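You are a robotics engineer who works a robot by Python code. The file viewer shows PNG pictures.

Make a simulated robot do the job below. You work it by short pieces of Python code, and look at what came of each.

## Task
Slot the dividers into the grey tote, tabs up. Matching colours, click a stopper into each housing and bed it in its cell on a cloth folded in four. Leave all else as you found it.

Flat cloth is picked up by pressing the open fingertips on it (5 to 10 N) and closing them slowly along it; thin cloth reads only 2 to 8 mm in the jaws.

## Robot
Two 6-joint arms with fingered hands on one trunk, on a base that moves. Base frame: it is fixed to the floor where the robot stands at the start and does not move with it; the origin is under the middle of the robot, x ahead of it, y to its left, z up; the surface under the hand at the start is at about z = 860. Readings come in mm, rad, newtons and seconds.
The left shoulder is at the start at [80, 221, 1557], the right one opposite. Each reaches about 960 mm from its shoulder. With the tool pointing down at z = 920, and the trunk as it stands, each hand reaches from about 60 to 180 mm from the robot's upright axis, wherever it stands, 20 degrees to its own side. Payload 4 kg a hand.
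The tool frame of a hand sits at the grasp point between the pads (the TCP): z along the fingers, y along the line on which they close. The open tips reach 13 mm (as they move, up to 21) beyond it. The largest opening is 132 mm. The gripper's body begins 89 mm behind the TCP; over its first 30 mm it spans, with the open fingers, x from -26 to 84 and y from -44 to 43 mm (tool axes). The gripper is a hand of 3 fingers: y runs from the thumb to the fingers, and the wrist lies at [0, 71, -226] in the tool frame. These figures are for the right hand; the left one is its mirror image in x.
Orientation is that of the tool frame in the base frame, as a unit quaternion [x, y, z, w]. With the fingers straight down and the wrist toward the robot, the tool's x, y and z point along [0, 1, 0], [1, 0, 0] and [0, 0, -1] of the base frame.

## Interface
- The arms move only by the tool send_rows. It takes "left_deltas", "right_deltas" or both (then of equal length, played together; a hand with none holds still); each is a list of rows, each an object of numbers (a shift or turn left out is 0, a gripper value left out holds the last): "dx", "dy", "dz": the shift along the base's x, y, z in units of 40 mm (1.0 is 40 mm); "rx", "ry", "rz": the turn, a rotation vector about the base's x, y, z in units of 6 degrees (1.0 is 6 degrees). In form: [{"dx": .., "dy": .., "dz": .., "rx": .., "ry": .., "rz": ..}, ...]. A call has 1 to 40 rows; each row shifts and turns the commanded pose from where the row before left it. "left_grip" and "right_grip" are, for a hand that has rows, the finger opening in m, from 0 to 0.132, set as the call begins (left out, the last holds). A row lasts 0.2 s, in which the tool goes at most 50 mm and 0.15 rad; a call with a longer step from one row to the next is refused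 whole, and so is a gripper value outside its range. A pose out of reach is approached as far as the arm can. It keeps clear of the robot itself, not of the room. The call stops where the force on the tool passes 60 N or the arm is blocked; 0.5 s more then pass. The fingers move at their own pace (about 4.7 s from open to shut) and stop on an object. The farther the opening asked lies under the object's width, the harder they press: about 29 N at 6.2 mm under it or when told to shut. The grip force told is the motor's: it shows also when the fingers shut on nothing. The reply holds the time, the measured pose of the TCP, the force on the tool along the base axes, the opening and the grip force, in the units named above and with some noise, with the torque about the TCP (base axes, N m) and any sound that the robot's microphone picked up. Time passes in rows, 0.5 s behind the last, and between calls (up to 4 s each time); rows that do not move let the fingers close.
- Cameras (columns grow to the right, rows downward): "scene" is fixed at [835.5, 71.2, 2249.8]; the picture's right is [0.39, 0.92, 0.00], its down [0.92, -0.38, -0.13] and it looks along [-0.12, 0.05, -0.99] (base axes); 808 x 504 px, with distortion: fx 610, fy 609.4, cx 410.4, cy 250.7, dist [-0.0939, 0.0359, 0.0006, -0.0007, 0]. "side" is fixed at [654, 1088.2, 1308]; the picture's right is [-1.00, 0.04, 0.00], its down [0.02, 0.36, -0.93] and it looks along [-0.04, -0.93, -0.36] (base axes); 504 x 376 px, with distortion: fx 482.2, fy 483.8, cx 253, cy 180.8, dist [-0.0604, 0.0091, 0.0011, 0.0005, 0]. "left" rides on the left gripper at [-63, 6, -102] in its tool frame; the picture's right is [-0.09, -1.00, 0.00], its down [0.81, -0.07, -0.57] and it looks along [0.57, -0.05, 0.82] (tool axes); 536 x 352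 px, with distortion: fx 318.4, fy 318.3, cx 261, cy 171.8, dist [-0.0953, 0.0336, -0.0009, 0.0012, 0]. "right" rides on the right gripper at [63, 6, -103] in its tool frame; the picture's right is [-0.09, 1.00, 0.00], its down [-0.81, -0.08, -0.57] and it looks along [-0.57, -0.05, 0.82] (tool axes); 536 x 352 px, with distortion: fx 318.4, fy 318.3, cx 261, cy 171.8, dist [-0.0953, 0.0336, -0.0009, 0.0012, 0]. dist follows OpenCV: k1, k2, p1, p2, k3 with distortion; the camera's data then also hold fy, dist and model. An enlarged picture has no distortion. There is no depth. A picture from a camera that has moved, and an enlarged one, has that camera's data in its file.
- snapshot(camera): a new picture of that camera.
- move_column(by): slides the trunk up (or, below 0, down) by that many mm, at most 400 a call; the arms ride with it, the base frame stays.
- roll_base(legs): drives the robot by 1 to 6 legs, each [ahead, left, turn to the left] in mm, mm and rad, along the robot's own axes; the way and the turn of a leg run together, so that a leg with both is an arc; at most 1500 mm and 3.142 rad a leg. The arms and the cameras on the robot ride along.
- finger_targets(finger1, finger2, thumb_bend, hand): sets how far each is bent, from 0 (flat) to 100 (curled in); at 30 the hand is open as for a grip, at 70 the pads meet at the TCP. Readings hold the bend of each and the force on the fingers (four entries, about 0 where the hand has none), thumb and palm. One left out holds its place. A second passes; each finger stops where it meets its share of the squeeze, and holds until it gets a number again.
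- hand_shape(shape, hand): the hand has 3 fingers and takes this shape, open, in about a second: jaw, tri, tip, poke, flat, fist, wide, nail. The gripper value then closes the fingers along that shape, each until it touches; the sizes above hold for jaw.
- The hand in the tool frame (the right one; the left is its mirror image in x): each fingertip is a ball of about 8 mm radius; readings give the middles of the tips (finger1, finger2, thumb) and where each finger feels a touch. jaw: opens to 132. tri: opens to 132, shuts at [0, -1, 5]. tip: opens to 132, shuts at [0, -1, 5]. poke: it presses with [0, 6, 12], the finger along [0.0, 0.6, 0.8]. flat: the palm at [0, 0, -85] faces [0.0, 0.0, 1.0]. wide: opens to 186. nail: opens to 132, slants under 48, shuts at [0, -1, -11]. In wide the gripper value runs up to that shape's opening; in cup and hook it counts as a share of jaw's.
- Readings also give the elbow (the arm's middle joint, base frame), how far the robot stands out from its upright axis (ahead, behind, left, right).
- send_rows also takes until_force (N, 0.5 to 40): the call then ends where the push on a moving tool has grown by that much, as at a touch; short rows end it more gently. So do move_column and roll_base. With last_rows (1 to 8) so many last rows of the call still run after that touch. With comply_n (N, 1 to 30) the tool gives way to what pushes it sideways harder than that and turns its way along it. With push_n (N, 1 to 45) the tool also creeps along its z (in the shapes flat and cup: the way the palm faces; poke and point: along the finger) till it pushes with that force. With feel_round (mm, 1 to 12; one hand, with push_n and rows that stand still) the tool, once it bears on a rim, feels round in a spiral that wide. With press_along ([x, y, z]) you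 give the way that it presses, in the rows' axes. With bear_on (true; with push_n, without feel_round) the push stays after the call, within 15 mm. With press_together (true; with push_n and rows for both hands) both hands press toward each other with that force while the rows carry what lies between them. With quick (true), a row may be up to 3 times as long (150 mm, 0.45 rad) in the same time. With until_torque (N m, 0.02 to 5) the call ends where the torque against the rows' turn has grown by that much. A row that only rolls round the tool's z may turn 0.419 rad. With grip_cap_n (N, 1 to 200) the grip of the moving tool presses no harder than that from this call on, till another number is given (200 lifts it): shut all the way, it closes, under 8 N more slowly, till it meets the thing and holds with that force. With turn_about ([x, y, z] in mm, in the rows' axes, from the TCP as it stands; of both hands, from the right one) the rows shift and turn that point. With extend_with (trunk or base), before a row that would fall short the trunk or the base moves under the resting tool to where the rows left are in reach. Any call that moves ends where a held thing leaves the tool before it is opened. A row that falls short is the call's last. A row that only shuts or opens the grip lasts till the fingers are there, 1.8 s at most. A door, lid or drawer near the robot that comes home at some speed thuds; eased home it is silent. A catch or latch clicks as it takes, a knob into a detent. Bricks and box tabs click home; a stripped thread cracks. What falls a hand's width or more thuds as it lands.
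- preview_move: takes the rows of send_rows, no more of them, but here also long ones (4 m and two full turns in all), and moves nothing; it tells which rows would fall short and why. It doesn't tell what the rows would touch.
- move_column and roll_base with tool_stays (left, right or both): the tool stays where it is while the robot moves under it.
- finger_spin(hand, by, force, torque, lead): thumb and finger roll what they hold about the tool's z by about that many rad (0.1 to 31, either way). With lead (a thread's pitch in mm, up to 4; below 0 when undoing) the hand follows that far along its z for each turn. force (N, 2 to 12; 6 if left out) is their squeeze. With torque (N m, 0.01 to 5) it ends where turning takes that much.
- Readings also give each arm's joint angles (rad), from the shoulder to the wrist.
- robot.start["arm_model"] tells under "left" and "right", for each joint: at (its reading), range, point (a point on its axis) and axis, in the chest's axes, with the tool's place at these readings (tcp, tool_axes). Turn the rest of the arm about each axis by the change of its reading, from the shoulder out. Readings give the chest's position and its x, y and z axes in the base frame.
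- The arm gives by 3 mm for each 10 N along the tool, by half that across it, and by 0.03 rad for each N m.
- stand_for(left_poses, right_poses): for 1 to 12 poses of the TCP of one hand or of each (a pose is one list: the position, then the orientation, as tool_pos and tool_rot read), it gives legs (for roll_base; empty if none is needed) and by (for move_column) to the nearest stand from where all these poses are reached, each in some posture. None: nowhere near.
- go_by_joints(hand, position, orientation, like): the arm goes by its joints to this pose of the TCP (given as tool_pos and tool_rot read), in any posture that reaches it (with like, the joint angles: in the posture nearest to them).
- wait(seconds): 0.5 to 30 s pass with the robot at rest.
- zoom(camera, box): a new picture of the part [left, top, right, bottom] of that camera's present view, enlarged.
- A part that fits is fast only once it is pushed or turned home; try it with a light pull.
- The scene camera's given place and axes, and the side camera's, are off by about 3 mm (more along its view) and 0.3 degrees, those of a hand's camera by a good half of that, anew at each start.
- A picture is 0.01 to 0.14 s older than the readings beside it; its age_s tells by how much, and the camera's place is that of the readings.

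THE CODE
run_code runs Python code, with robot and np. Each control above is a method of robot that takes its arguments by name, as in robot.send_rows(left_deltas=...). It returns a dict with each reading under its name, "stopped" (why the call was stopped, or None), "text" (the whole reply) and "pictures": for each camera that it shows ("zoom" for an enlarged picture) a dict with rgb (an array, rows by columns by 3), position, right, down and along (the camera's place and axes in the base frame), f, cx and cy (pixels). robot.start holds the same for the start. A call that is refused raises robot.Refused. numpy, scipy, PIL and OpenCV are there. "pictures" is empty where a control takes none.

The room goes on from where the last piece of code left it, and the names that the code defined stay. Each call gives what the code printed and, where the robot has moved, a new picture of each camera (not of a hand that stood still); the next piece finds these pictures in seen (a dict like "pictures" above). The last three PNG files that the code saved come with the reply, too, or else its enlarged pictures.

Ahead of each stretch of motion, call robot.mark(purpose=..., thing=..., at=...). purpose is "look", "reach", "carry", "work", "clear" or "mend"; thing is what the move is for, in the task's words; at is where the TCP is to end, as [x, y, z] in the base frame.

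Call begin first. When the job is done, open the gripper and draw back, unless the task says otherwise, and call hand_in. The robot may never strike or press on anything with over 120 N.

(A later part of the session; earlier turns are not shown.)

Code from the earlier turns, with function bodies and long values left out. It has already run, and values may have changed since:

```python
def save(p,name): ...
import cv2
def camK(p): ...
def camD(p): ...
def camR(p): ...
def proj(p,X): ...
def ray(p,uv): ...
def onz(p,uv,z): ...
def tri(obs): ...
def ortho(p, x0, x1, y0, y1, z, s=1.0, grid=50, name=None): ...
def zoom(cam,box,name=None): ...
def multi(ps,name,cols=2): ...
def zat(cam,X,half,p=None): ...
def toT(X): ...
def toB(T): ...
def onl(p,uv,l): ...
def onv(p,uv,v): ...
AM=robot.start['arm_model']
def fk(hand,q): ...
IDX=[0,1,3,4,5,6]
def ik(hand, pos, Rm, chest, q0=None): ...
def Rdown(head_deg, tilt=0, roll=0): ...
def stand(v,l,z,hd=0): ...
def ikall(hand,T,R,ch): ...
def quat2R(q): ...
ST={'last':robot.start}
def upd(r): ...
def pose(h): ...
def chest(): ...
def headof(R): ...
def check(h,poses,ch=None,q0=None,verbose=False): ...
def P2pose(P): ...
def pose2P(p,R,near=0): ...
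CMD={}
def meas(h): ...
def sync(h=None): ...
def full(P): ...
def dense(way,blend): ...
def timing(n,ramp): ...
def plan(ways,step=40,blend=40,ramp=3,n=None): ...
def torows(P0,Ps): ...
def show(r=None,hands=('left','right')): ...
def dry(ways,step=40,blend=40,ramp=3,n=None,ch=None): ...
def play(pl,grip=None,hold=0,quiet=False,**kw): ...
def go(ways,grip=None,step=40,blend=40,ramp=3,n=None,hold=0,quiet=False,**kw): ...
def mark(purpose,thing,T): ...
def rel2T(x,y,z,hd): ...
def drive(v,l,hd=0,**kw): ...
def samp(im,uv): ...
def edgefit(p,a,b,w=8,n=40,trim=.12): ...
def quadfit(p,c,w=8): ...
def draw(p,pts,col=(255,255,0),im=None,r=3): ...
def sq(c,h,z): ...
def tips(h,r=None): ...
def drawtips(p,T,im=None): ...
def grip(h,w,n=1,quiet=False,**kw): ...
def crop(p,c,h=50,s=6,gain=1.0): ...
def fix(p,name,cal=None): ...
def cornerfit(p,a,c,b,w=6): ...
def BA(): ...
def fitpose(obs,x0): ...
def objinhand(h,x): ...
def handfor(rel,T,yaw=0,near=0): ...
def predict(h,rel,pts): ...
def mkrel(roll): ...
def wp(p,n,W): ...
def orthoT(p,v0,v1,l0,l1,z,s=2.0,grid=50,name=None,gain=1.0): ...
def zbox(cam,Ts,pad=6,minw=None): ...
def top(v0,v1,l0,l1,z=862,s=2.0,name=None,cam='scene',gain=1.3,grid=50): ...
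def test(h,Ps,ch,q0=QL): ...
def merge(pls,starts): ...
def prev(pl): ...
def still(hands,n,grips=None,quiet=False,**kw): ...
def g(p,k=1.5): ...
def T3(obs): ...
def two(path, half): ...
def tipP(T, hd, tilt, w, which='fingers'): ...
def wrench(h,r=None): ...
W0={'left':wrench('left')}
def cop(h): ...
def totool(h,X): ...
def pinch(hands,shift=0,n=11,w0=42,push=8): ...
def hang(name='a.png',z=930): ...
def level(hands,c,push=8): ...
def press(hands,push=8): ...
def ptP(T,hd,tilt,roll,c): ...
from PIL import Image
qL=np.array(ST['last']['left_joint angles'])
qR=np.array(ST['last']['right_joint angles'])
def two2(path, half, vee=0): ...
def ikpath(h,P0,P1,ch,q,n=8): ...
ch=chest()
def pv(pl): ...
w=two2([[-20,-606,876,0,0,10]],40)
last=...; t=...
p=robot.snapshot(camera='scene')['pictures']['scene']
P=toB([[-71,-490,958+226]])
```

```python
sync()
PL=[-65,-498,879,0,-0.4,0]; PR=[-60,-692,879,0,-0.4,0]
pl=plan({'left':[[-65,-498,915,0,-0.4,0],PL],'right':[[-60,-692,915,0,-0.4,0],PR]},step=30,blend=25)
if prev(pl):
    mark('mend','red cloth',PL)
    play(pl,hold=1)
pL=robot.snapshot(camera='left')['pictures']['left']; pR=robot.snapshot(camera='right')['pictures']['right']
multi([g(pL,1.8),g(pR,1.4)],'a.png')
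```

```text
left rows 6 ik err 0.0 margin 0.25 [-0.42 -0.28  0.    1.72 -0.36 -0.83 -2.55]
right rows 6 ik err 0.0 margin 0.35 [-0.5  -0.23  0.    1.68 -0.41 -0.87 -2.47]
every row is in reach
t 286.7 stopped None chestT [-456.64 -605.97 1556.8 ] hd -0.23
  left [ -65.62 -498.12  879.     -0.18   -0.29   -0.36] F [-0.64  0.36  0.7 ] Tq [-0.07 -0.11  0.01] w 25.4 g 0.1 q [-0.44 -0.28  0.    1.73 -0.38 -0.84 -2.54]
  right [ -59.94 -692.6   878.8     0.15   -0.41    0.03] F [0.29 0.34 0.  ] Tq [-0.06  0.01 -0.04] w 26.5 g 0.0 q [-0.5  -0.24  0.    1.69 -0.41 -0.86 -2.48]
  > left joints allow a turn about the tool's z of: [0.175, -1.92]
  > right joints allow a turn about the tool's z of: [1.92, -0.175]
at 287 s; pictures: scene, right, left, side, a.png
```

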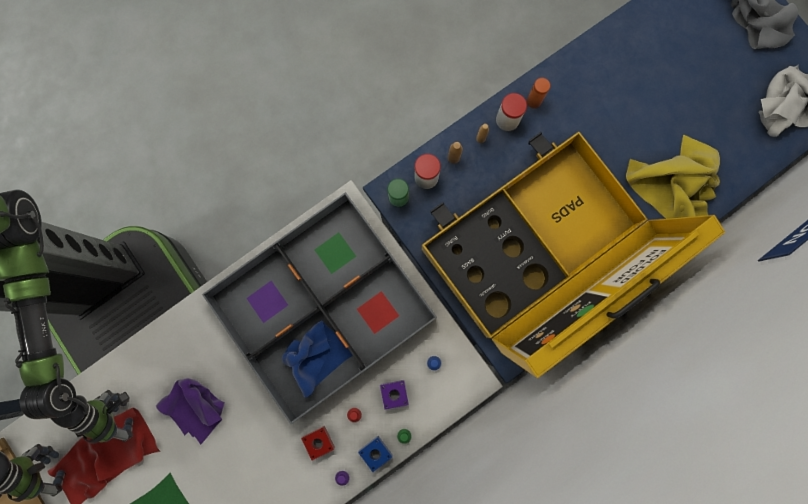

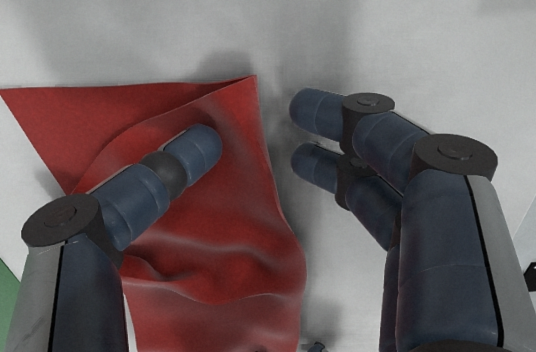

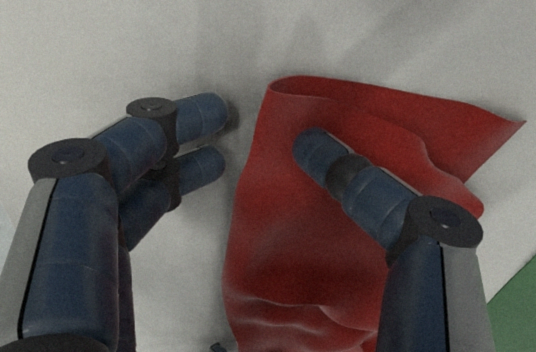

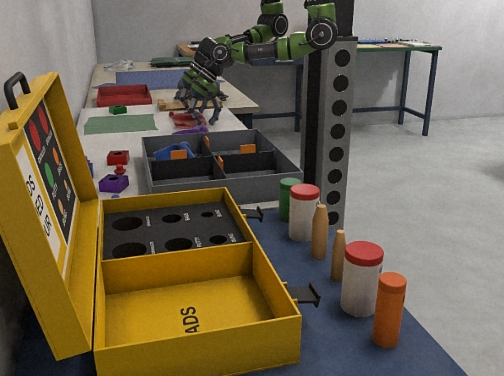

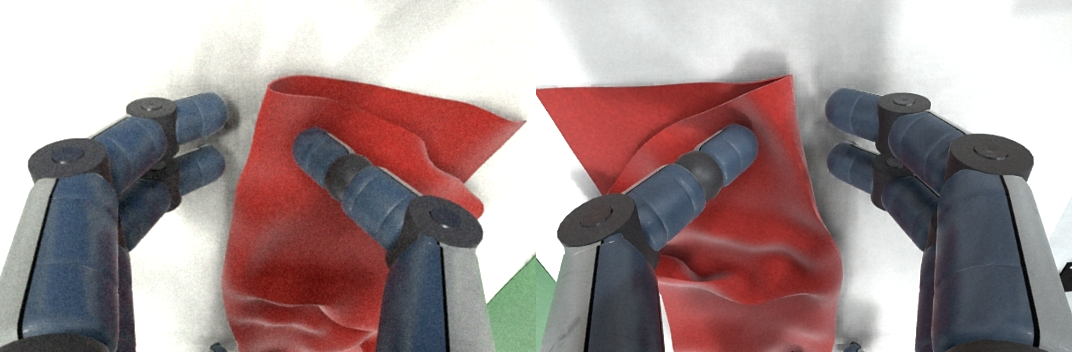

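```python
H2=['left','right']
c=press(H2)
pinch(H2,shift=0,n=9,w0=26)
pL=robot.snapshot(camera='left')['pictures']['left']; pR=robot.snapshot(camera='right')['pictures']['right']
def hz(name='a.png',box=[150,40,390,200]):
    multi([g(zoom('left',box),1.6),g(zoom('right',box),1.25)],name)
hz()
```

```text
{'left': (np.float64(-9.5), np.float64(-7.1), array([ -65.3 , -498.5 ,  875.  ,   -0.01,    0.07,    0.09])), 'right': (np.float64(-22.6), np.float64(-9.2), array([ -59.39, -692.01,  875.9 ,    0.15,    0.16,    0.02]))}
{'left': (np.float64(-12.9), np.float64(-7.4), np.float64(0.07)), 'right': (np.float64(-40.2), np.float64(-5.5), np.float64(0.48))}
{'left': (np.float64(-11.6), np.float64(-5.6), np.float64(0.46)), 'right': (np.float64(-27.2), np.float64(-7.0), np.float64(1.31))}
t 295.2 stopped None chestT [-458.49 -605.95 1556.8 ] hd -0.23
  left [ -65.88 -498.37  874.7    -0.18    0.39    0.13] F [-1.57 -0.56  8.1 ] Tq [ 0.02 -0.11  0.03] w 0.0 g 24.8 q [-0.43 -0.28  0.    1.71 -0.39 -0.81 -2.52]
  right [ -59.54 -691.36  874.1     0.24    1.31   -0.01] F [-0.5   0.94  7.4 ] Tq [ 0.08 -0.1  -0.02] w 0.4 g 25.3 q [-0.51 -0.25  0.    1.67 -0.45 -0.82 -2.44]
  > left joints allow a turn about the tool's z of: [0.175, -2.094]
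  > right joints allow a turn about the tool's z of: [2.094, -0.349]
left [[-12.6, 3.8, 4.8], [11.9, 2.7, 5.2], [0.1, -9.6, 3.1]]
right [[12.9, 2.0, 5.2], [-11.7, 3.4, 4.9], [0.6, -9.6, 3.0]]
at 295 s; pictures: scene, right, left, side, a.png
```

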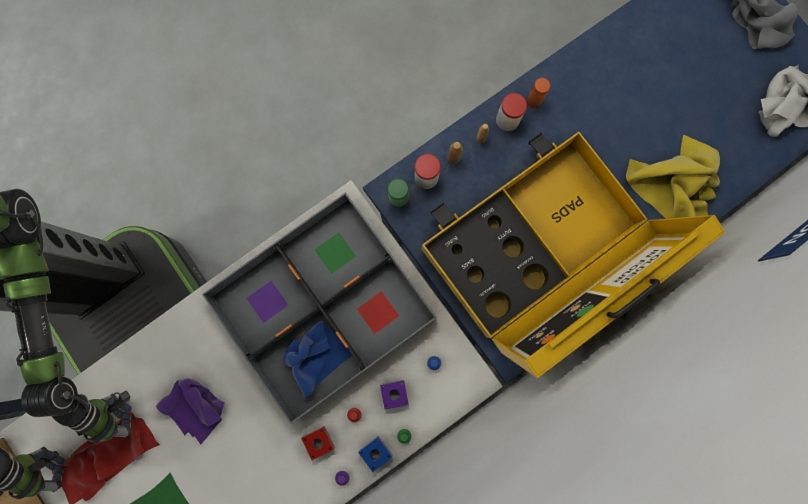

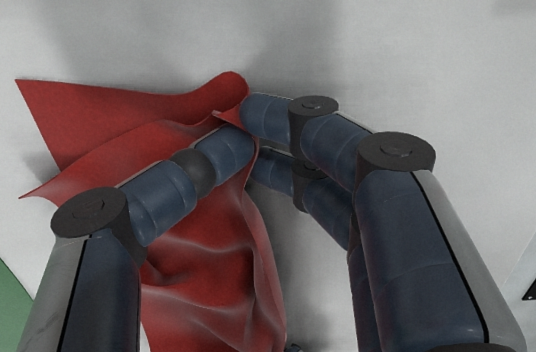

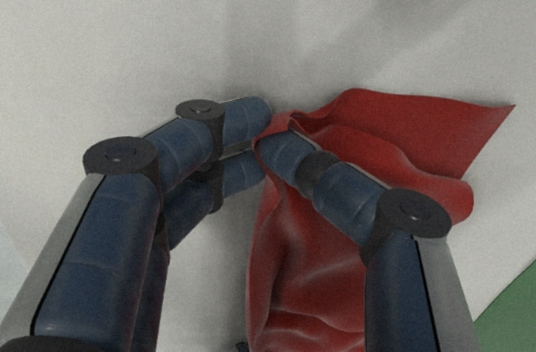

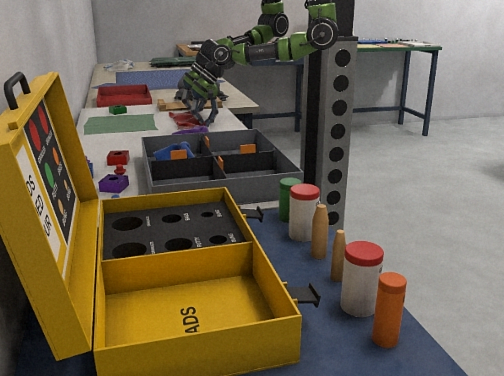

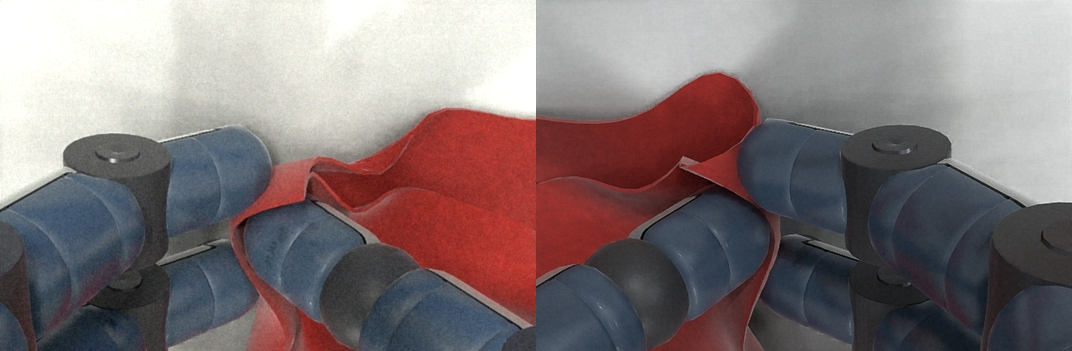

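```python
sync()
pl=plan(two([[-50,-595,915,0,2],[10,-595,970,0,5],[70,-595,1012,0,8]],98),step=24,blend=40)
if prev(pl):
    mark('mend','red cloth',pl['left'][-1]); play(pl,hold=2)
def hang2(name='a.png',gl=1.7,gr=1.3):
    P=(meas('left')+meas('right'))/2; v,l=P[:2]
    SD=zbox('side',[[a,l,b] for a in (v-90,v+90) for b in (P[2]-150,P[2]+50)])
    SC=zbox('scene',[[a,b,950] for a in (v-90,v+90) for b in (l-130,l+130)])
    multi([g(robot.snapshot(camera='left')['pictures']['left'],gl),g(robot.snapshot(camera='right')['pictures']['right'],gr),g(SD,1.6),cv2.resize(g(SC,1.4),(536,334))],name)
hang2()
```

```text
left rows 12 ik err 0.0 margin 0.21 [-0.3  -0.03  0.    1.84 -0.27 -1.01 -2.79]
right rows 12 ik err 0.0 margin 0.28 [-0.37 -0.01  0.    1.81 -0.32 -1.03 -2.72]
every row is in reach
t 298.2 stopped None chestT [-455.63 -606.   1556.8 ] hd -0.23
  left [  70.75 -496.64 1008.      0.18    7.76    0.02] F [-0.27  0.58  0.1 ] Tq [-0.15 -0.04 -0.04] w 0.0 g 24.8 q [-0.31 -0.04  0.    1.85 -0.27 -1.01 -2.78]
  right [  69.82 -693.87 1008.2    -0.23    7.5     0.04] F [-0.04  1.14  0.1 ] Tq [-0.15 -0.02 -0.08] w 0.4 g 25.0 q [-0.37 -0.02  0.    1.82 -0.32 -1.03 -2.72]
  > left joints allow a turn about the tool's z of: [0.175, -1.745]
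  > right joints allow a turn about the tool's z of: [1.745, -0.175]
at 299 s; pictures: scene, right, left, side, a.png
```

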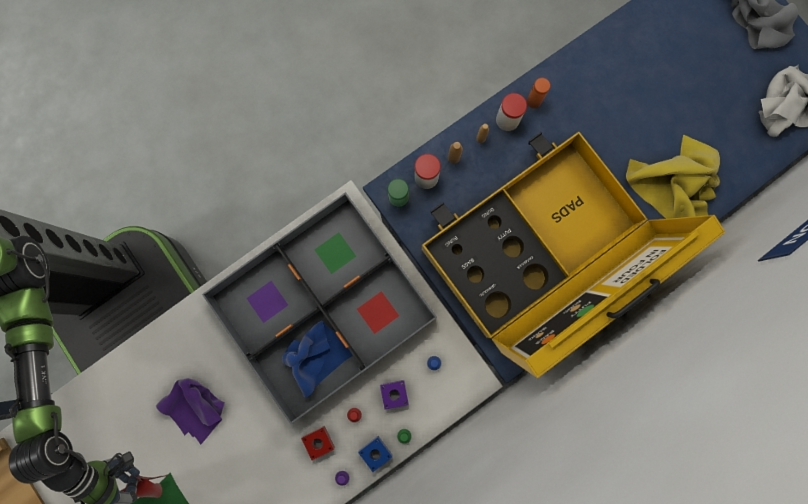

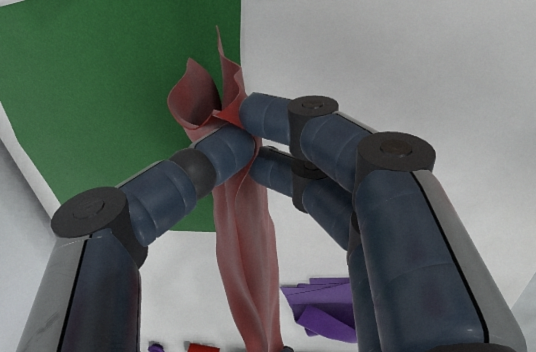

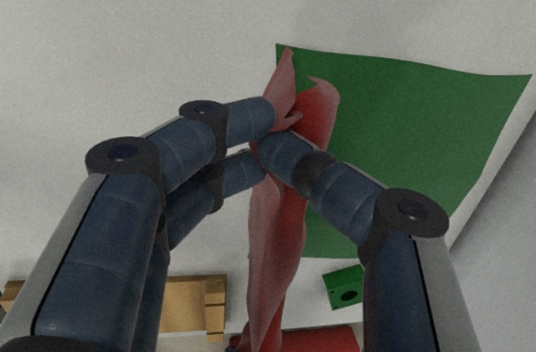

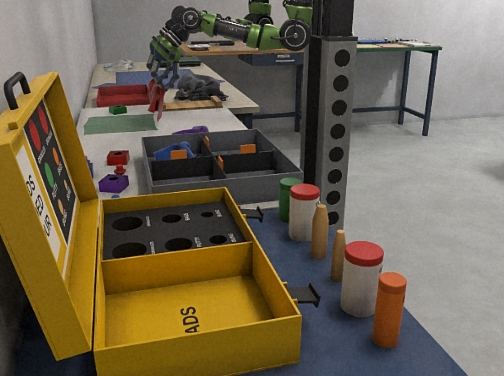

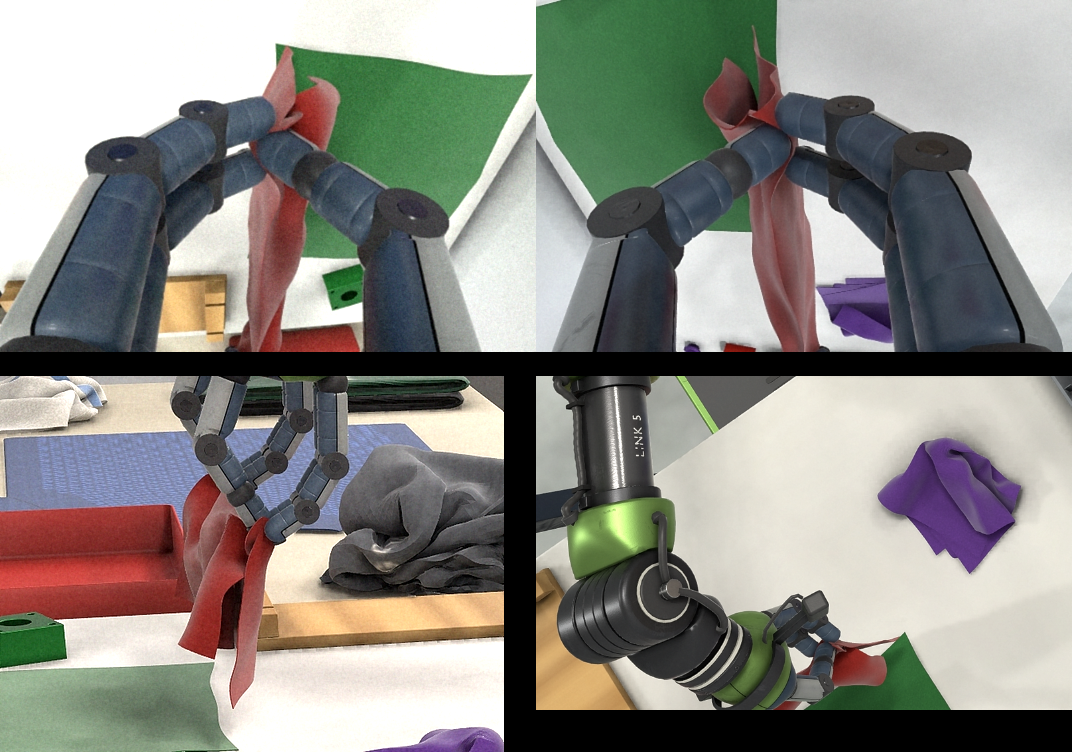

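```python
SD=zoom('side',[125,55,200,135]); 
Image.fromarray(g(SD,1.6)).resize((SD['rgb'].shape[1]*2,SD['rgb'].shape[0]*2),Image.LANCZOS).save('s.png')
a=zoom('left',[190,20,430,180]); b=zoom('right',[110,10,350,170]); c_=zoom('left',[130,150,430,350]); d=zoom('right',[100,150,400,350])
multi([g(a,1.7),g(b,1.3),g(c_,1.7),g(d,1.3)],'a.png')
```

```text
at 299 s; pictures: s.png, a.png
```

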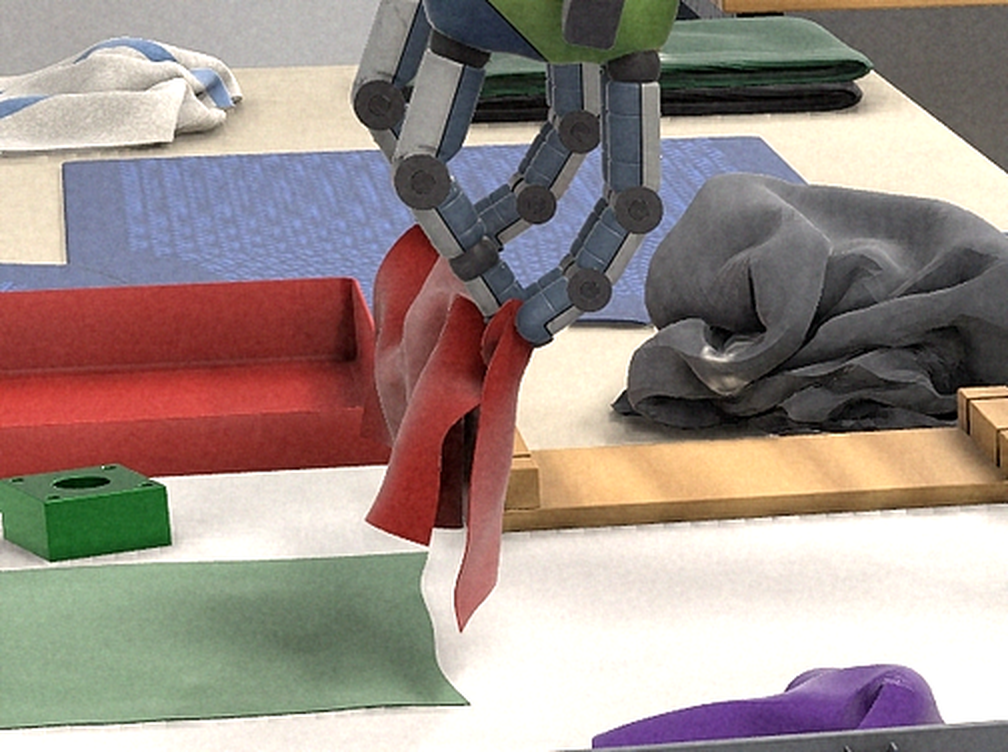

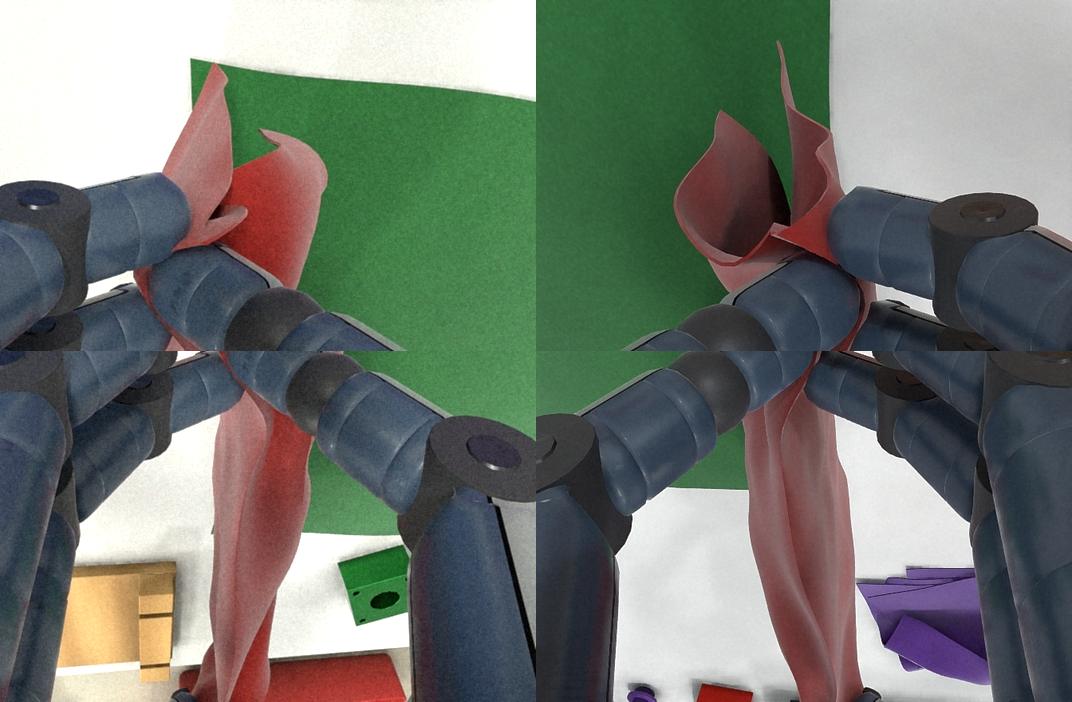

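```python
SDf=fix(SD,'side'); af=fix(a,'left'); bf=fix(b,'right')
print('bottom-left',T3([(SDf,(461/2,630/2)),(af,(215,64))]))
for s_ in [(366,521),(430,545),(462,527)]:
    for u in [(262,130),(327,175),(283,148)]:
        print(s_,u,T3([(SDf,(s_[0]/2,s_[1]/2)),(af,u)]))
for nm,u in [('BR',(242,41)),('TR',(185,111))]:
    print(nm,[toT(onz(bf,[u],z)[0]).round(0) for z in (880,895,910,925,940)])
SC=zoom('scene',[100,440,220,504]); Image.fromarray(g(SC,1.4)).save('s.png')
```

```text
bottom-left (array([ 103.28, -484.59,  891.02]), array([1.5, 3.3]))
(366, 521) (262, 130) (array([ 123.03, -495.92,  927.07]), array([14.8, 36.7]))
(366, 521) (327, 175) (array([ 133.04, -504.86,  929.32]), array([0.9, 2.1]))
(366, 521) (283, 148) (array([ 126.42, -500.09,  927.26]), array([ 9.6, 23.4]))
(430, 545) (262, 130) (array([ 112.09, -494.77,  921.56]), array([2.3, 5.6]))
(430, 545) (327, 175) (array([ 121.46, -502.09,  925.64]), array([17.9, 43.8]))
(430, 545) (283, 148) (array([ 115.3 , -498.44,  922.37]), array([ 7.5, 18.3]))
(462, 527) (262, 130) (array([ 104.51, -490.76,  930.26]), array([ 8.6, 22.3]))
(462, 527) (327, 175) (array([ 113.11, -497.06,  934.81]), array([23.4, 60.7]))
(462, 527) (283, 148) (array([ 107.47, -494.02,  931.27]), array([13.6, 35. ]))
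BR [array([ 113., -716.,  880.]), array([ 109., -719.,  895.]), array([ 105., -721.,  910.]), array([ 100., -724.,  925.]), array([  96., -726.,  940.])]
TR [array([ 137., -696.,  880.]), array([ 132., -700.,  895.]), array([ 126., -704.,  910.]), array([ 120., -707.,  925.]), array([ 114., -711.,  940.])]
at 299 s; pictures: s.png
```

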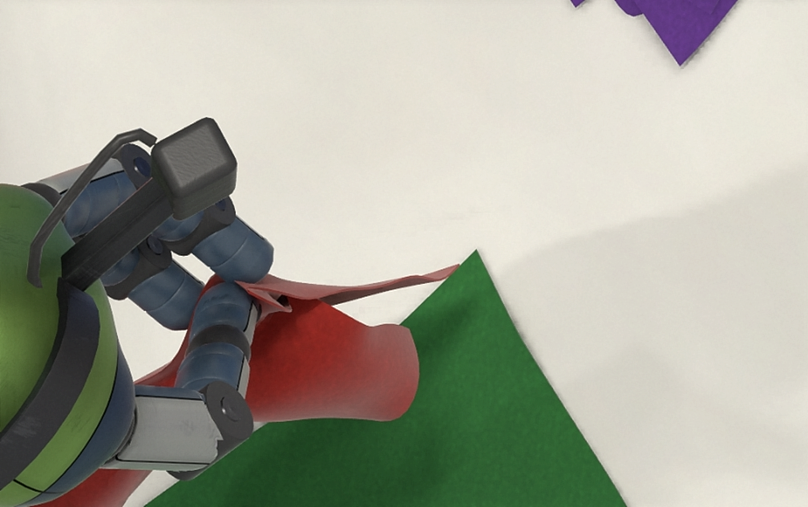

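```python
sync()
l0=-595
pl=plan(two([[45,l0,1003,-3,11],[28,l0,985,-5,17],[-14,l0,945,-8,23],[-58,l0,906,-11,27],[-88,l0,890,-13,28],[-108,l0,889,-14,28]],98.5),step=17,blend=30)
if prev(pl):
    mark('carry','red cloth',pl['left'][-1]); play(pl,hold=1)
    pL=robot.snapshot(camera='left')['pictures']['left']; pR=robot.snapshot(camera='right')['pictures']['right']
    top(-200,130,-780,-400,865,2.5,'cl.png')
```

```text
left rows 18 ik err 0.0 margin 0.20 [-0.5  -0.53  0.    1.73 -1.46 -0.24 -1.58]
right rows 18 ik err 0.0 margin 0.30 [-1.13 -0.41  0.    1.66 -1.25 -1.27 -1.34]
every row is in reach
t 303.0 stopped None chestT [-457.76 -605.91 1556.8 ] hd -0.23
  left [ -85.06 -499.09  889.8   -14.1    28.15   -0.05] F [-0.45  0.72  0.2 ] Tq [-0.15  0.01 -0.08] w 0.0 g 24.7 q [-0.51 -0.53  0.    1.73 -1.47 -0.25 -1.57]
  right [-132.28 -690.46  889.    -13.76   28.07   -0.04] F [-0.94  1.25  0.2 ] Tq [-0.1  -0.12 -0.08] w 0.4 g 25.1 q [-1.14 -0.42  0.    1.67 -1.26 -1.28 -1.33]
  > left joints allow a turn about the tool's z of: [0.175, -5.934]
  > right joints allow a turn about the tool's z of: [4.712, -1.047]
at 303 s; pictures: scene, right, left, side, cl.png
```

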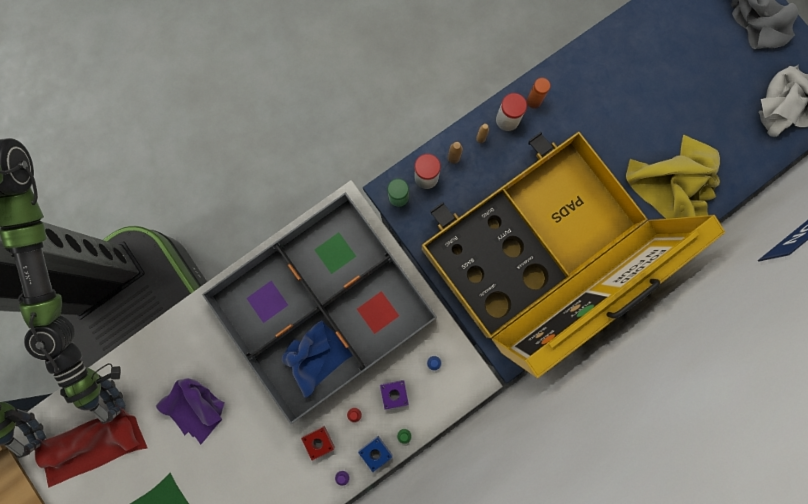

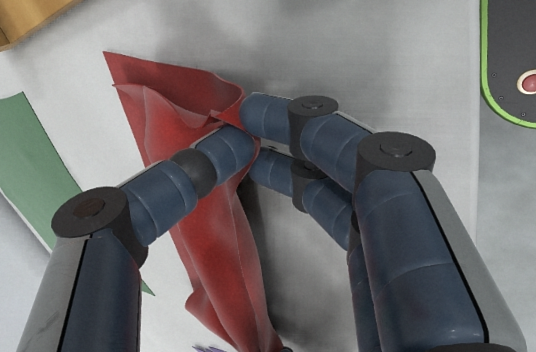

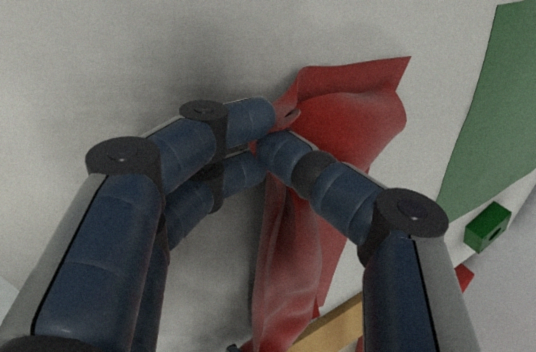

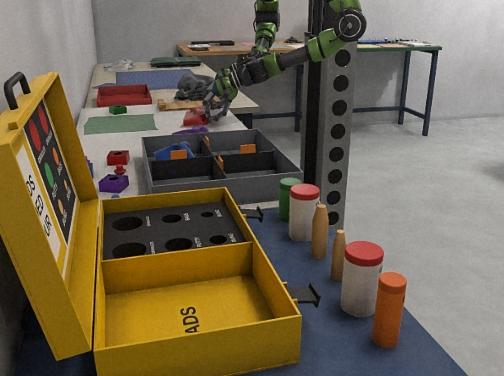

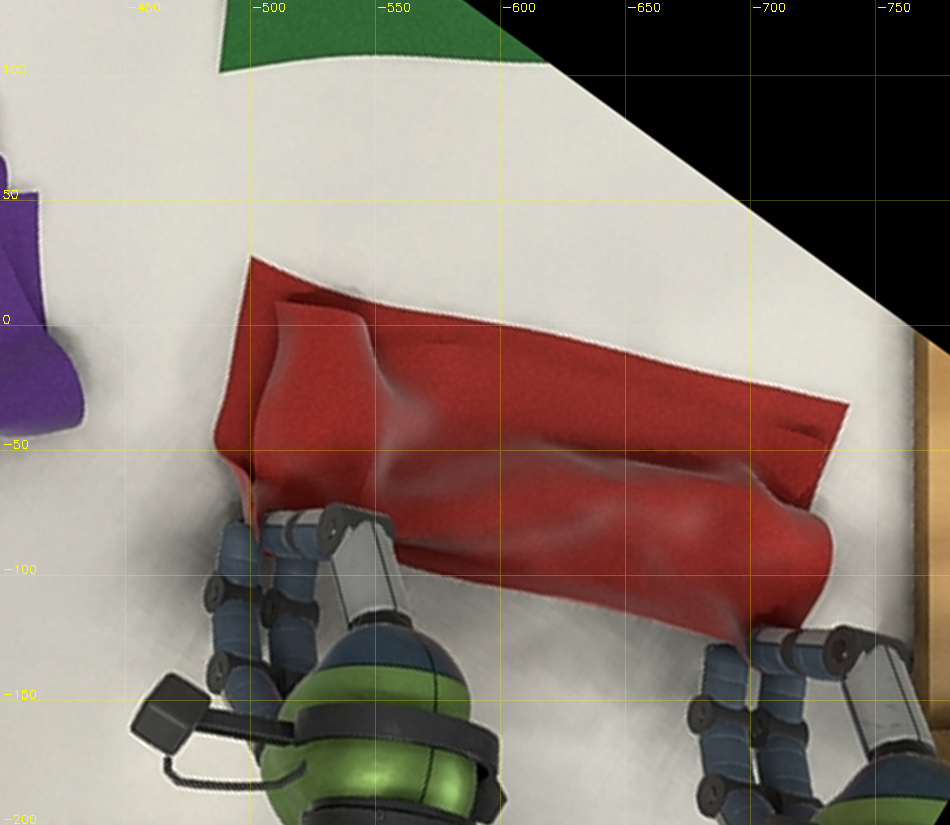

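```python
mark('clear','red cloth',CMD['left'])
still(H2,3,grips=22,quiet=True)
pl=plan(two([[-128,-590,893,-13,26],[-140,-588,925,-8,18]],98.5),step=16,blend=15)
if prev(pl): play(pl,hold=1)
top(-200,130,-780,-400,865,2.5,'cl.png')
SD=zbox('side',[[a,-595,b] for a in (-150,50) for b in (850,930)]); Image.fromarray(g(SD,1.6)).resize((1008,752),Image.LANCZOS).save('s.png')
```

```text
left rows 8 ik err 0.0 margin 0.55 [-0.62 -0.6   0.    1.96 -0.82 -0.56 -2.13]
right rows 8 ik err 0.0 margin 0.66 [-1.05 -0.5   0.    1.91 -1.03 -1.16 -1.64]
every row is in reach
t 306.6 stopped None chestT [-457.98 -605.96 1556.8 ] hd -0.23
  left [-127.46 -490.24  925.4    -8.25   18.25   -0.02] F [-1.01  0.96  0.5 ] Tq [-0.15 -0.09 -0.08] w 22.2 g 0.0 q [-0.64 -0.61  0.    1.97 -0.86 -0.57 -2.09]
  right [-154.21 -686.33  925.1    -8.2    18.51   -0.24] F [-0.37  0.19 -0.5 ] Tq [-0.01 -0.09 -0.03] w 21.4 g 0.0 q [-1.07 -0.51  0.    1.91 -1.04 -1.18 -1.61]
  > left joints allow a turn about the tool's z of: [0.175, -5.585]
  > right joints allow a turn about the tool's z of: [1.571, -0.698]
at 307 s; pictures: scene, right, left, side, cl.png, s.png
```

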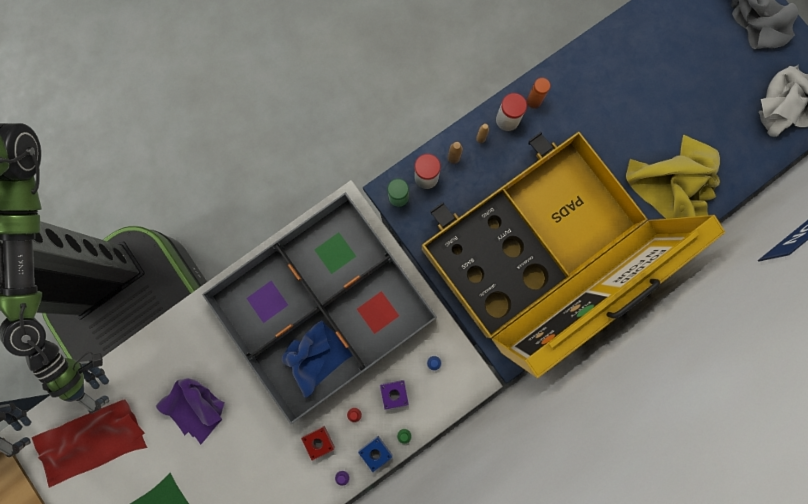

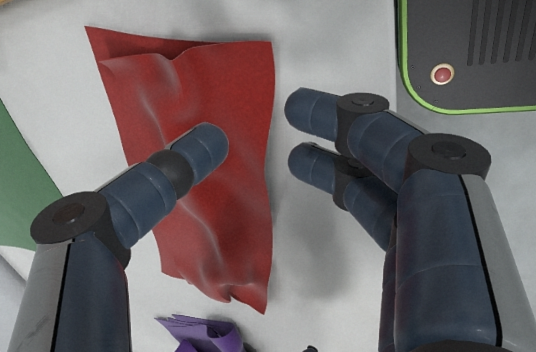

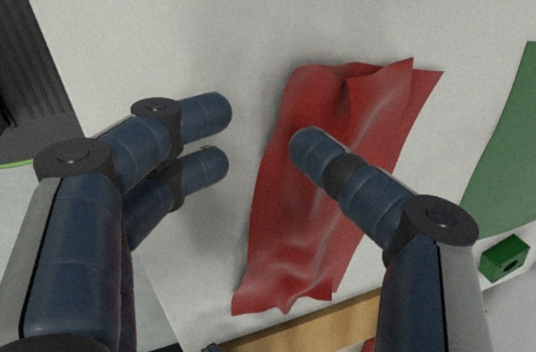

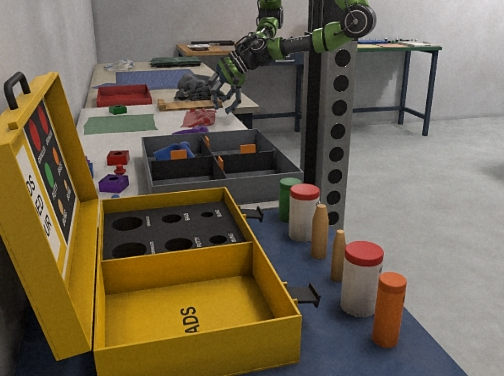

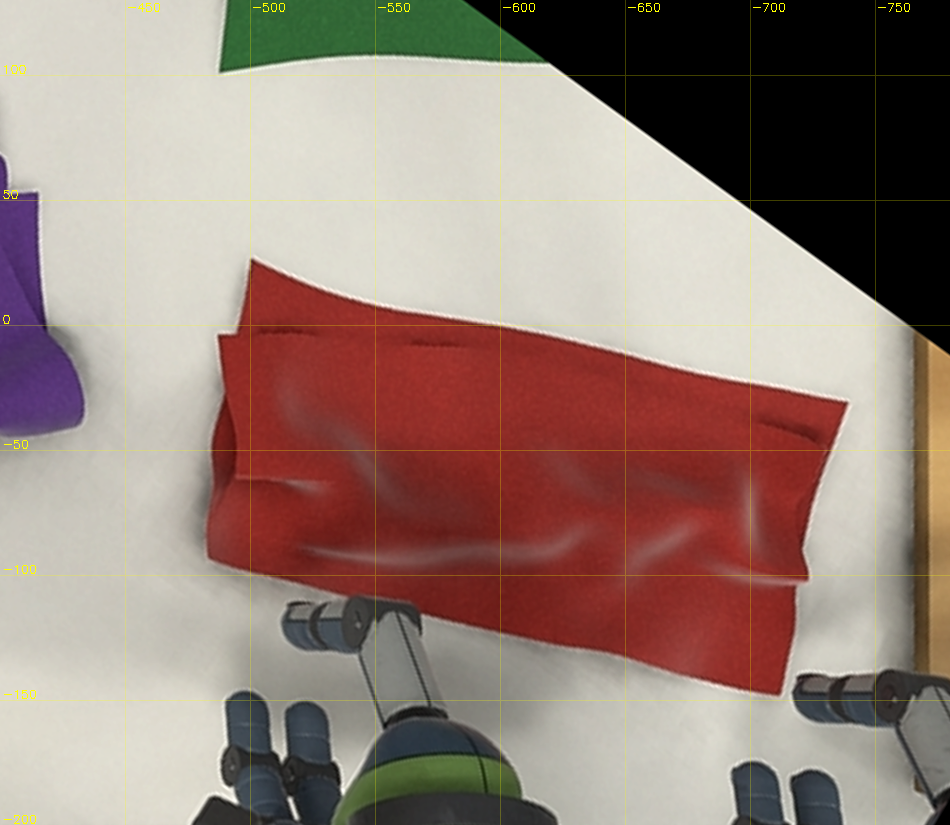

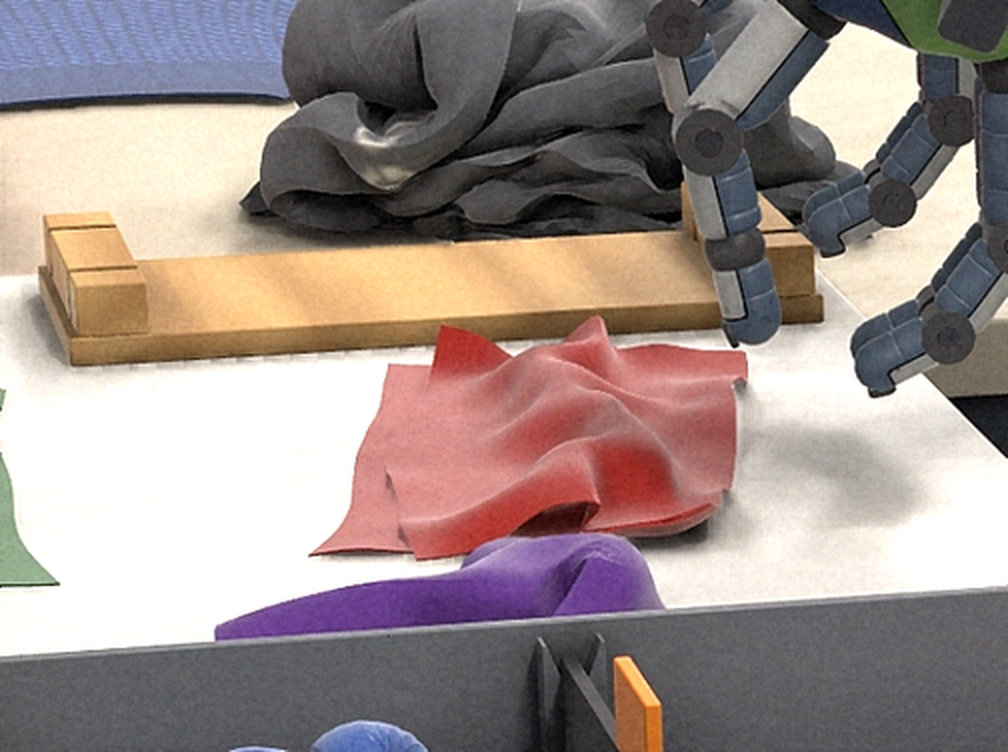

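```python
A=np.array([-93,-483.]); u=np.array([-0.2335,-0.972]); nn=np.array([0.972,-0.2335])
PL=np.r_[A+u*33+nn*49,879,-13.5,-0.2,0]; PR=np.r_[A+u*203+nn*48,879,-13.5,-0.2,0]
up=np.array([0,0,40,0,2,0])
pl=plan({'left':[PL+up,PL],'right':[PR+up,PR]},step=20,blend=25)
if prev(pl):
    mark('reach','red cloth',PL); play(pl,grip={'left':55,'right':55},hold=1)
hz(box=[60,0,480,280])
```

```text
left rows 10 ik err 0.0 margin 0.15 [-0.44 -0.23  0.    1.68 -0.19 -0.78 -2.84]
right rows 10 ik err 0.0 margin 0.66 [-0.61 -0.28  0.    1.72 -0.59 -1.02 -2.09]
every row is in reach
t 309.1 stopped None chestT [-456.67 -606.07 1556.8 ] hd -0.23
  left [ -53.63 -526.63  879.4   -13.74    0.08   -0.24] F [-0.78  0.18  0.4 ] Tq [-0.05 -0.13  0.02] w 54.2 g 0.1 q [-0.45 -0.24  0.    1.69 -0.2  -0.77 -2.83]
  right [ -92.86 -691.94  878.8   -13.41    0.16   -0.  ] F [ 0.22 -0.36  0.6 ] Tq [ 0.06  0.01 -0.01] w 54.6 g 0.1 q [-0.62 -0.29  0.    1.73 -0.6  -1.02 -2.08]
  > left joints allow a turn about the tool's z of: [0.0, -2.269]
  > right joints allow a turn about the tool's z of: [1.571, -0.524]
at 309 s; pictures: scene, right, left, side, a.png
```

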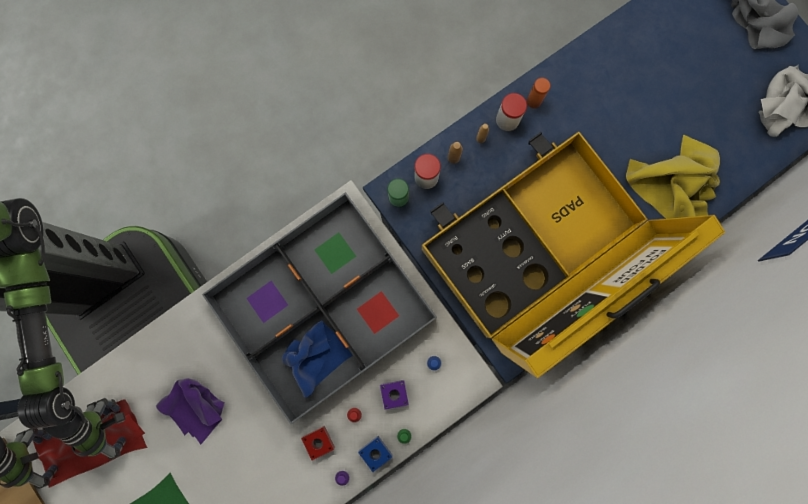

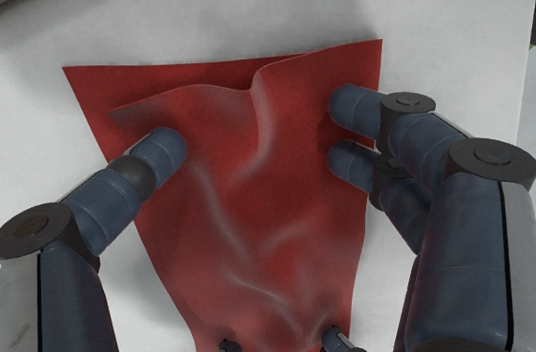

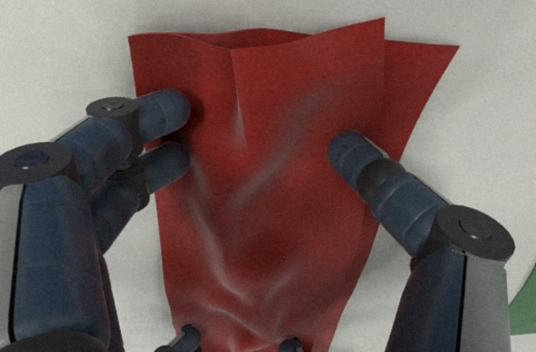

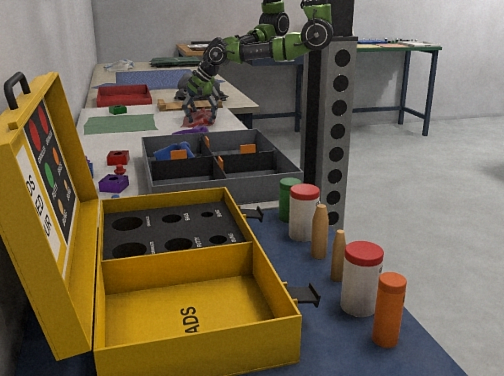

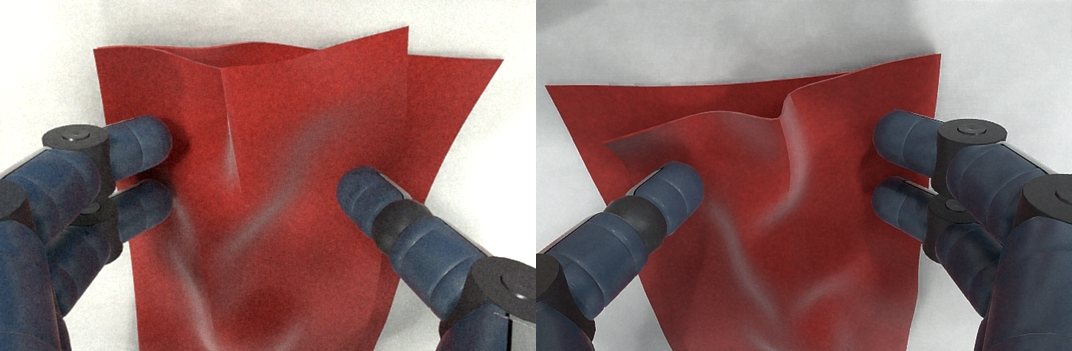

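```python
mark('work','red cloth',CMD['left'])
sync()
for h in H2: W0[h]=wrench(h)
still(H2,6,push_n=5,quiet=True)
c={h:cop(h) for h in H2}; print({h:(round(c[h][2],1),round(c[h][3],1),round(c[h][0][2],1),meas(h)) for h in H2})
sync()
pl={}
for h in H2:
    P=CMD[h].copy(); pl[h]=np.array([P+np.r_[nn*11*min((i+1)/5,1),0,0,0,0] for i in range(6)])
r=play(pl,grip={'left':78,'right':76})
for h in H2: print(h,r[h+'_fingertips'],r[h+'_finger forces'])
hz(box=[60,0,480,280])
```

```text
{'left': (np.float64(27.4), np.float64(2.4), np.float64(-4.7), array([ -53.85, -526.68,  875.5 ,  -13.74,   -0.  ,   -0.16])), 'right': (np.float64(4.9), np.float64(25.3), np.float64(-5.2), array([ -93.22, -692.16,  875.3 ,  -13.41,   -0.  ,   -0.16]))}
t 312.9 stopped None chestT [-457.47 -605.98 1556.8 ] hd -0.23
  left [ -43.43 -529.13  874.9   -13.74    0.08   -0.24] F [-0.8   0.09  0.  ] Tq [-0.04 -0.1   0.01] w 41.0 g 2.6 q [-0.45 -0.21  0.    1.65 -0.2  -0.76 -2.84]
  right [ -83.3  -694.5   874.9   -13.41   -0.08   -0.08] F [-0.91  0.93  4.8 ] Tq [-0.1   0.16 -0.03] w 49.9 g 5.5 q [-0.58 -0.27  0.    1.7  -0.59 -1.   -2.11]
  > left joints allow a turn about the tool's z of: [0.0, -2.269]
  > right joints allow a turn about the tool's z of: [1.745, -0.524]
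left [[-11.8, 27.2, 4.4], [11.1, 27.1, 4.6], [-0.2, -26.9, 3.4]] [0.0, 0.0, 0.0, 0.0, 0.1, 0.1]
right [[11.4, 36.3, 5.4], [-12.0, 33.6, 5.6], [0.2, -29.2, 1.5]] [0.0, 0.1, 0.1, 0.0, 0.0, 0.0]
at 313 s; pictures: scene, right, left, side, a.png
```

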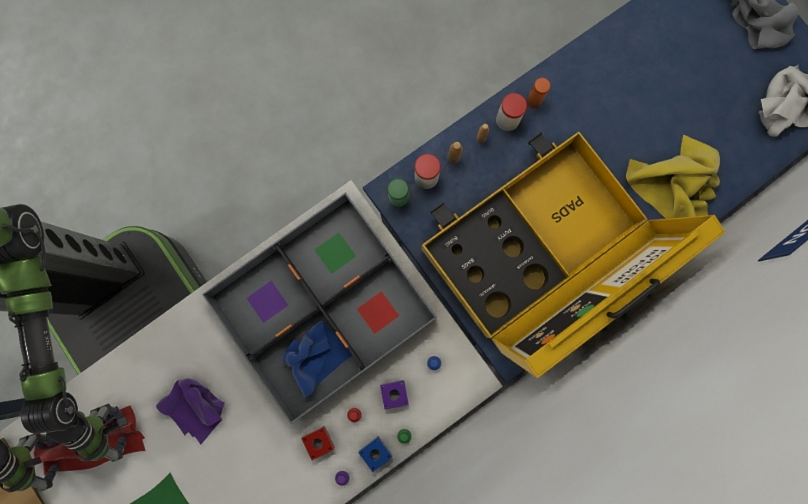

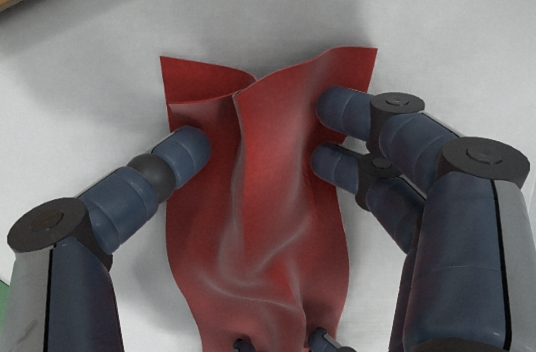

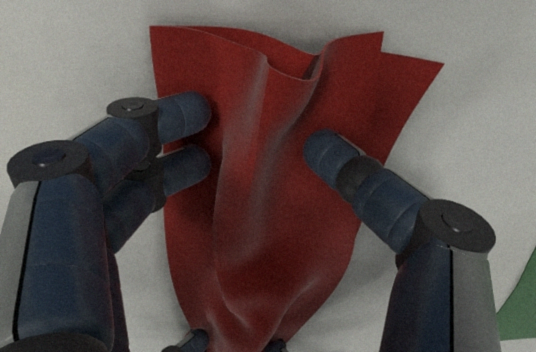

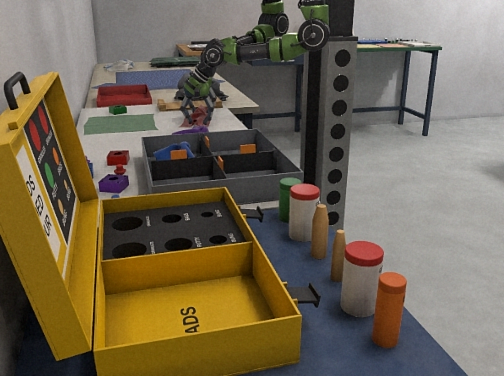

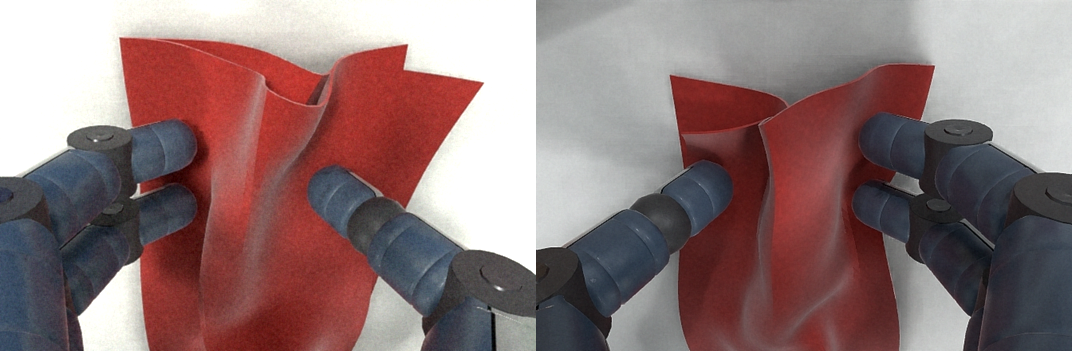

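```python
r=robot.snapshot(camera='left'); print(r['text'][:3000])
hz(box=[60,0,480,280])
top(-200,130,-780,-400,865,2.5,'cl.png')
```

```text
taken
at 313 s; pictures: a.png, cl.png
```

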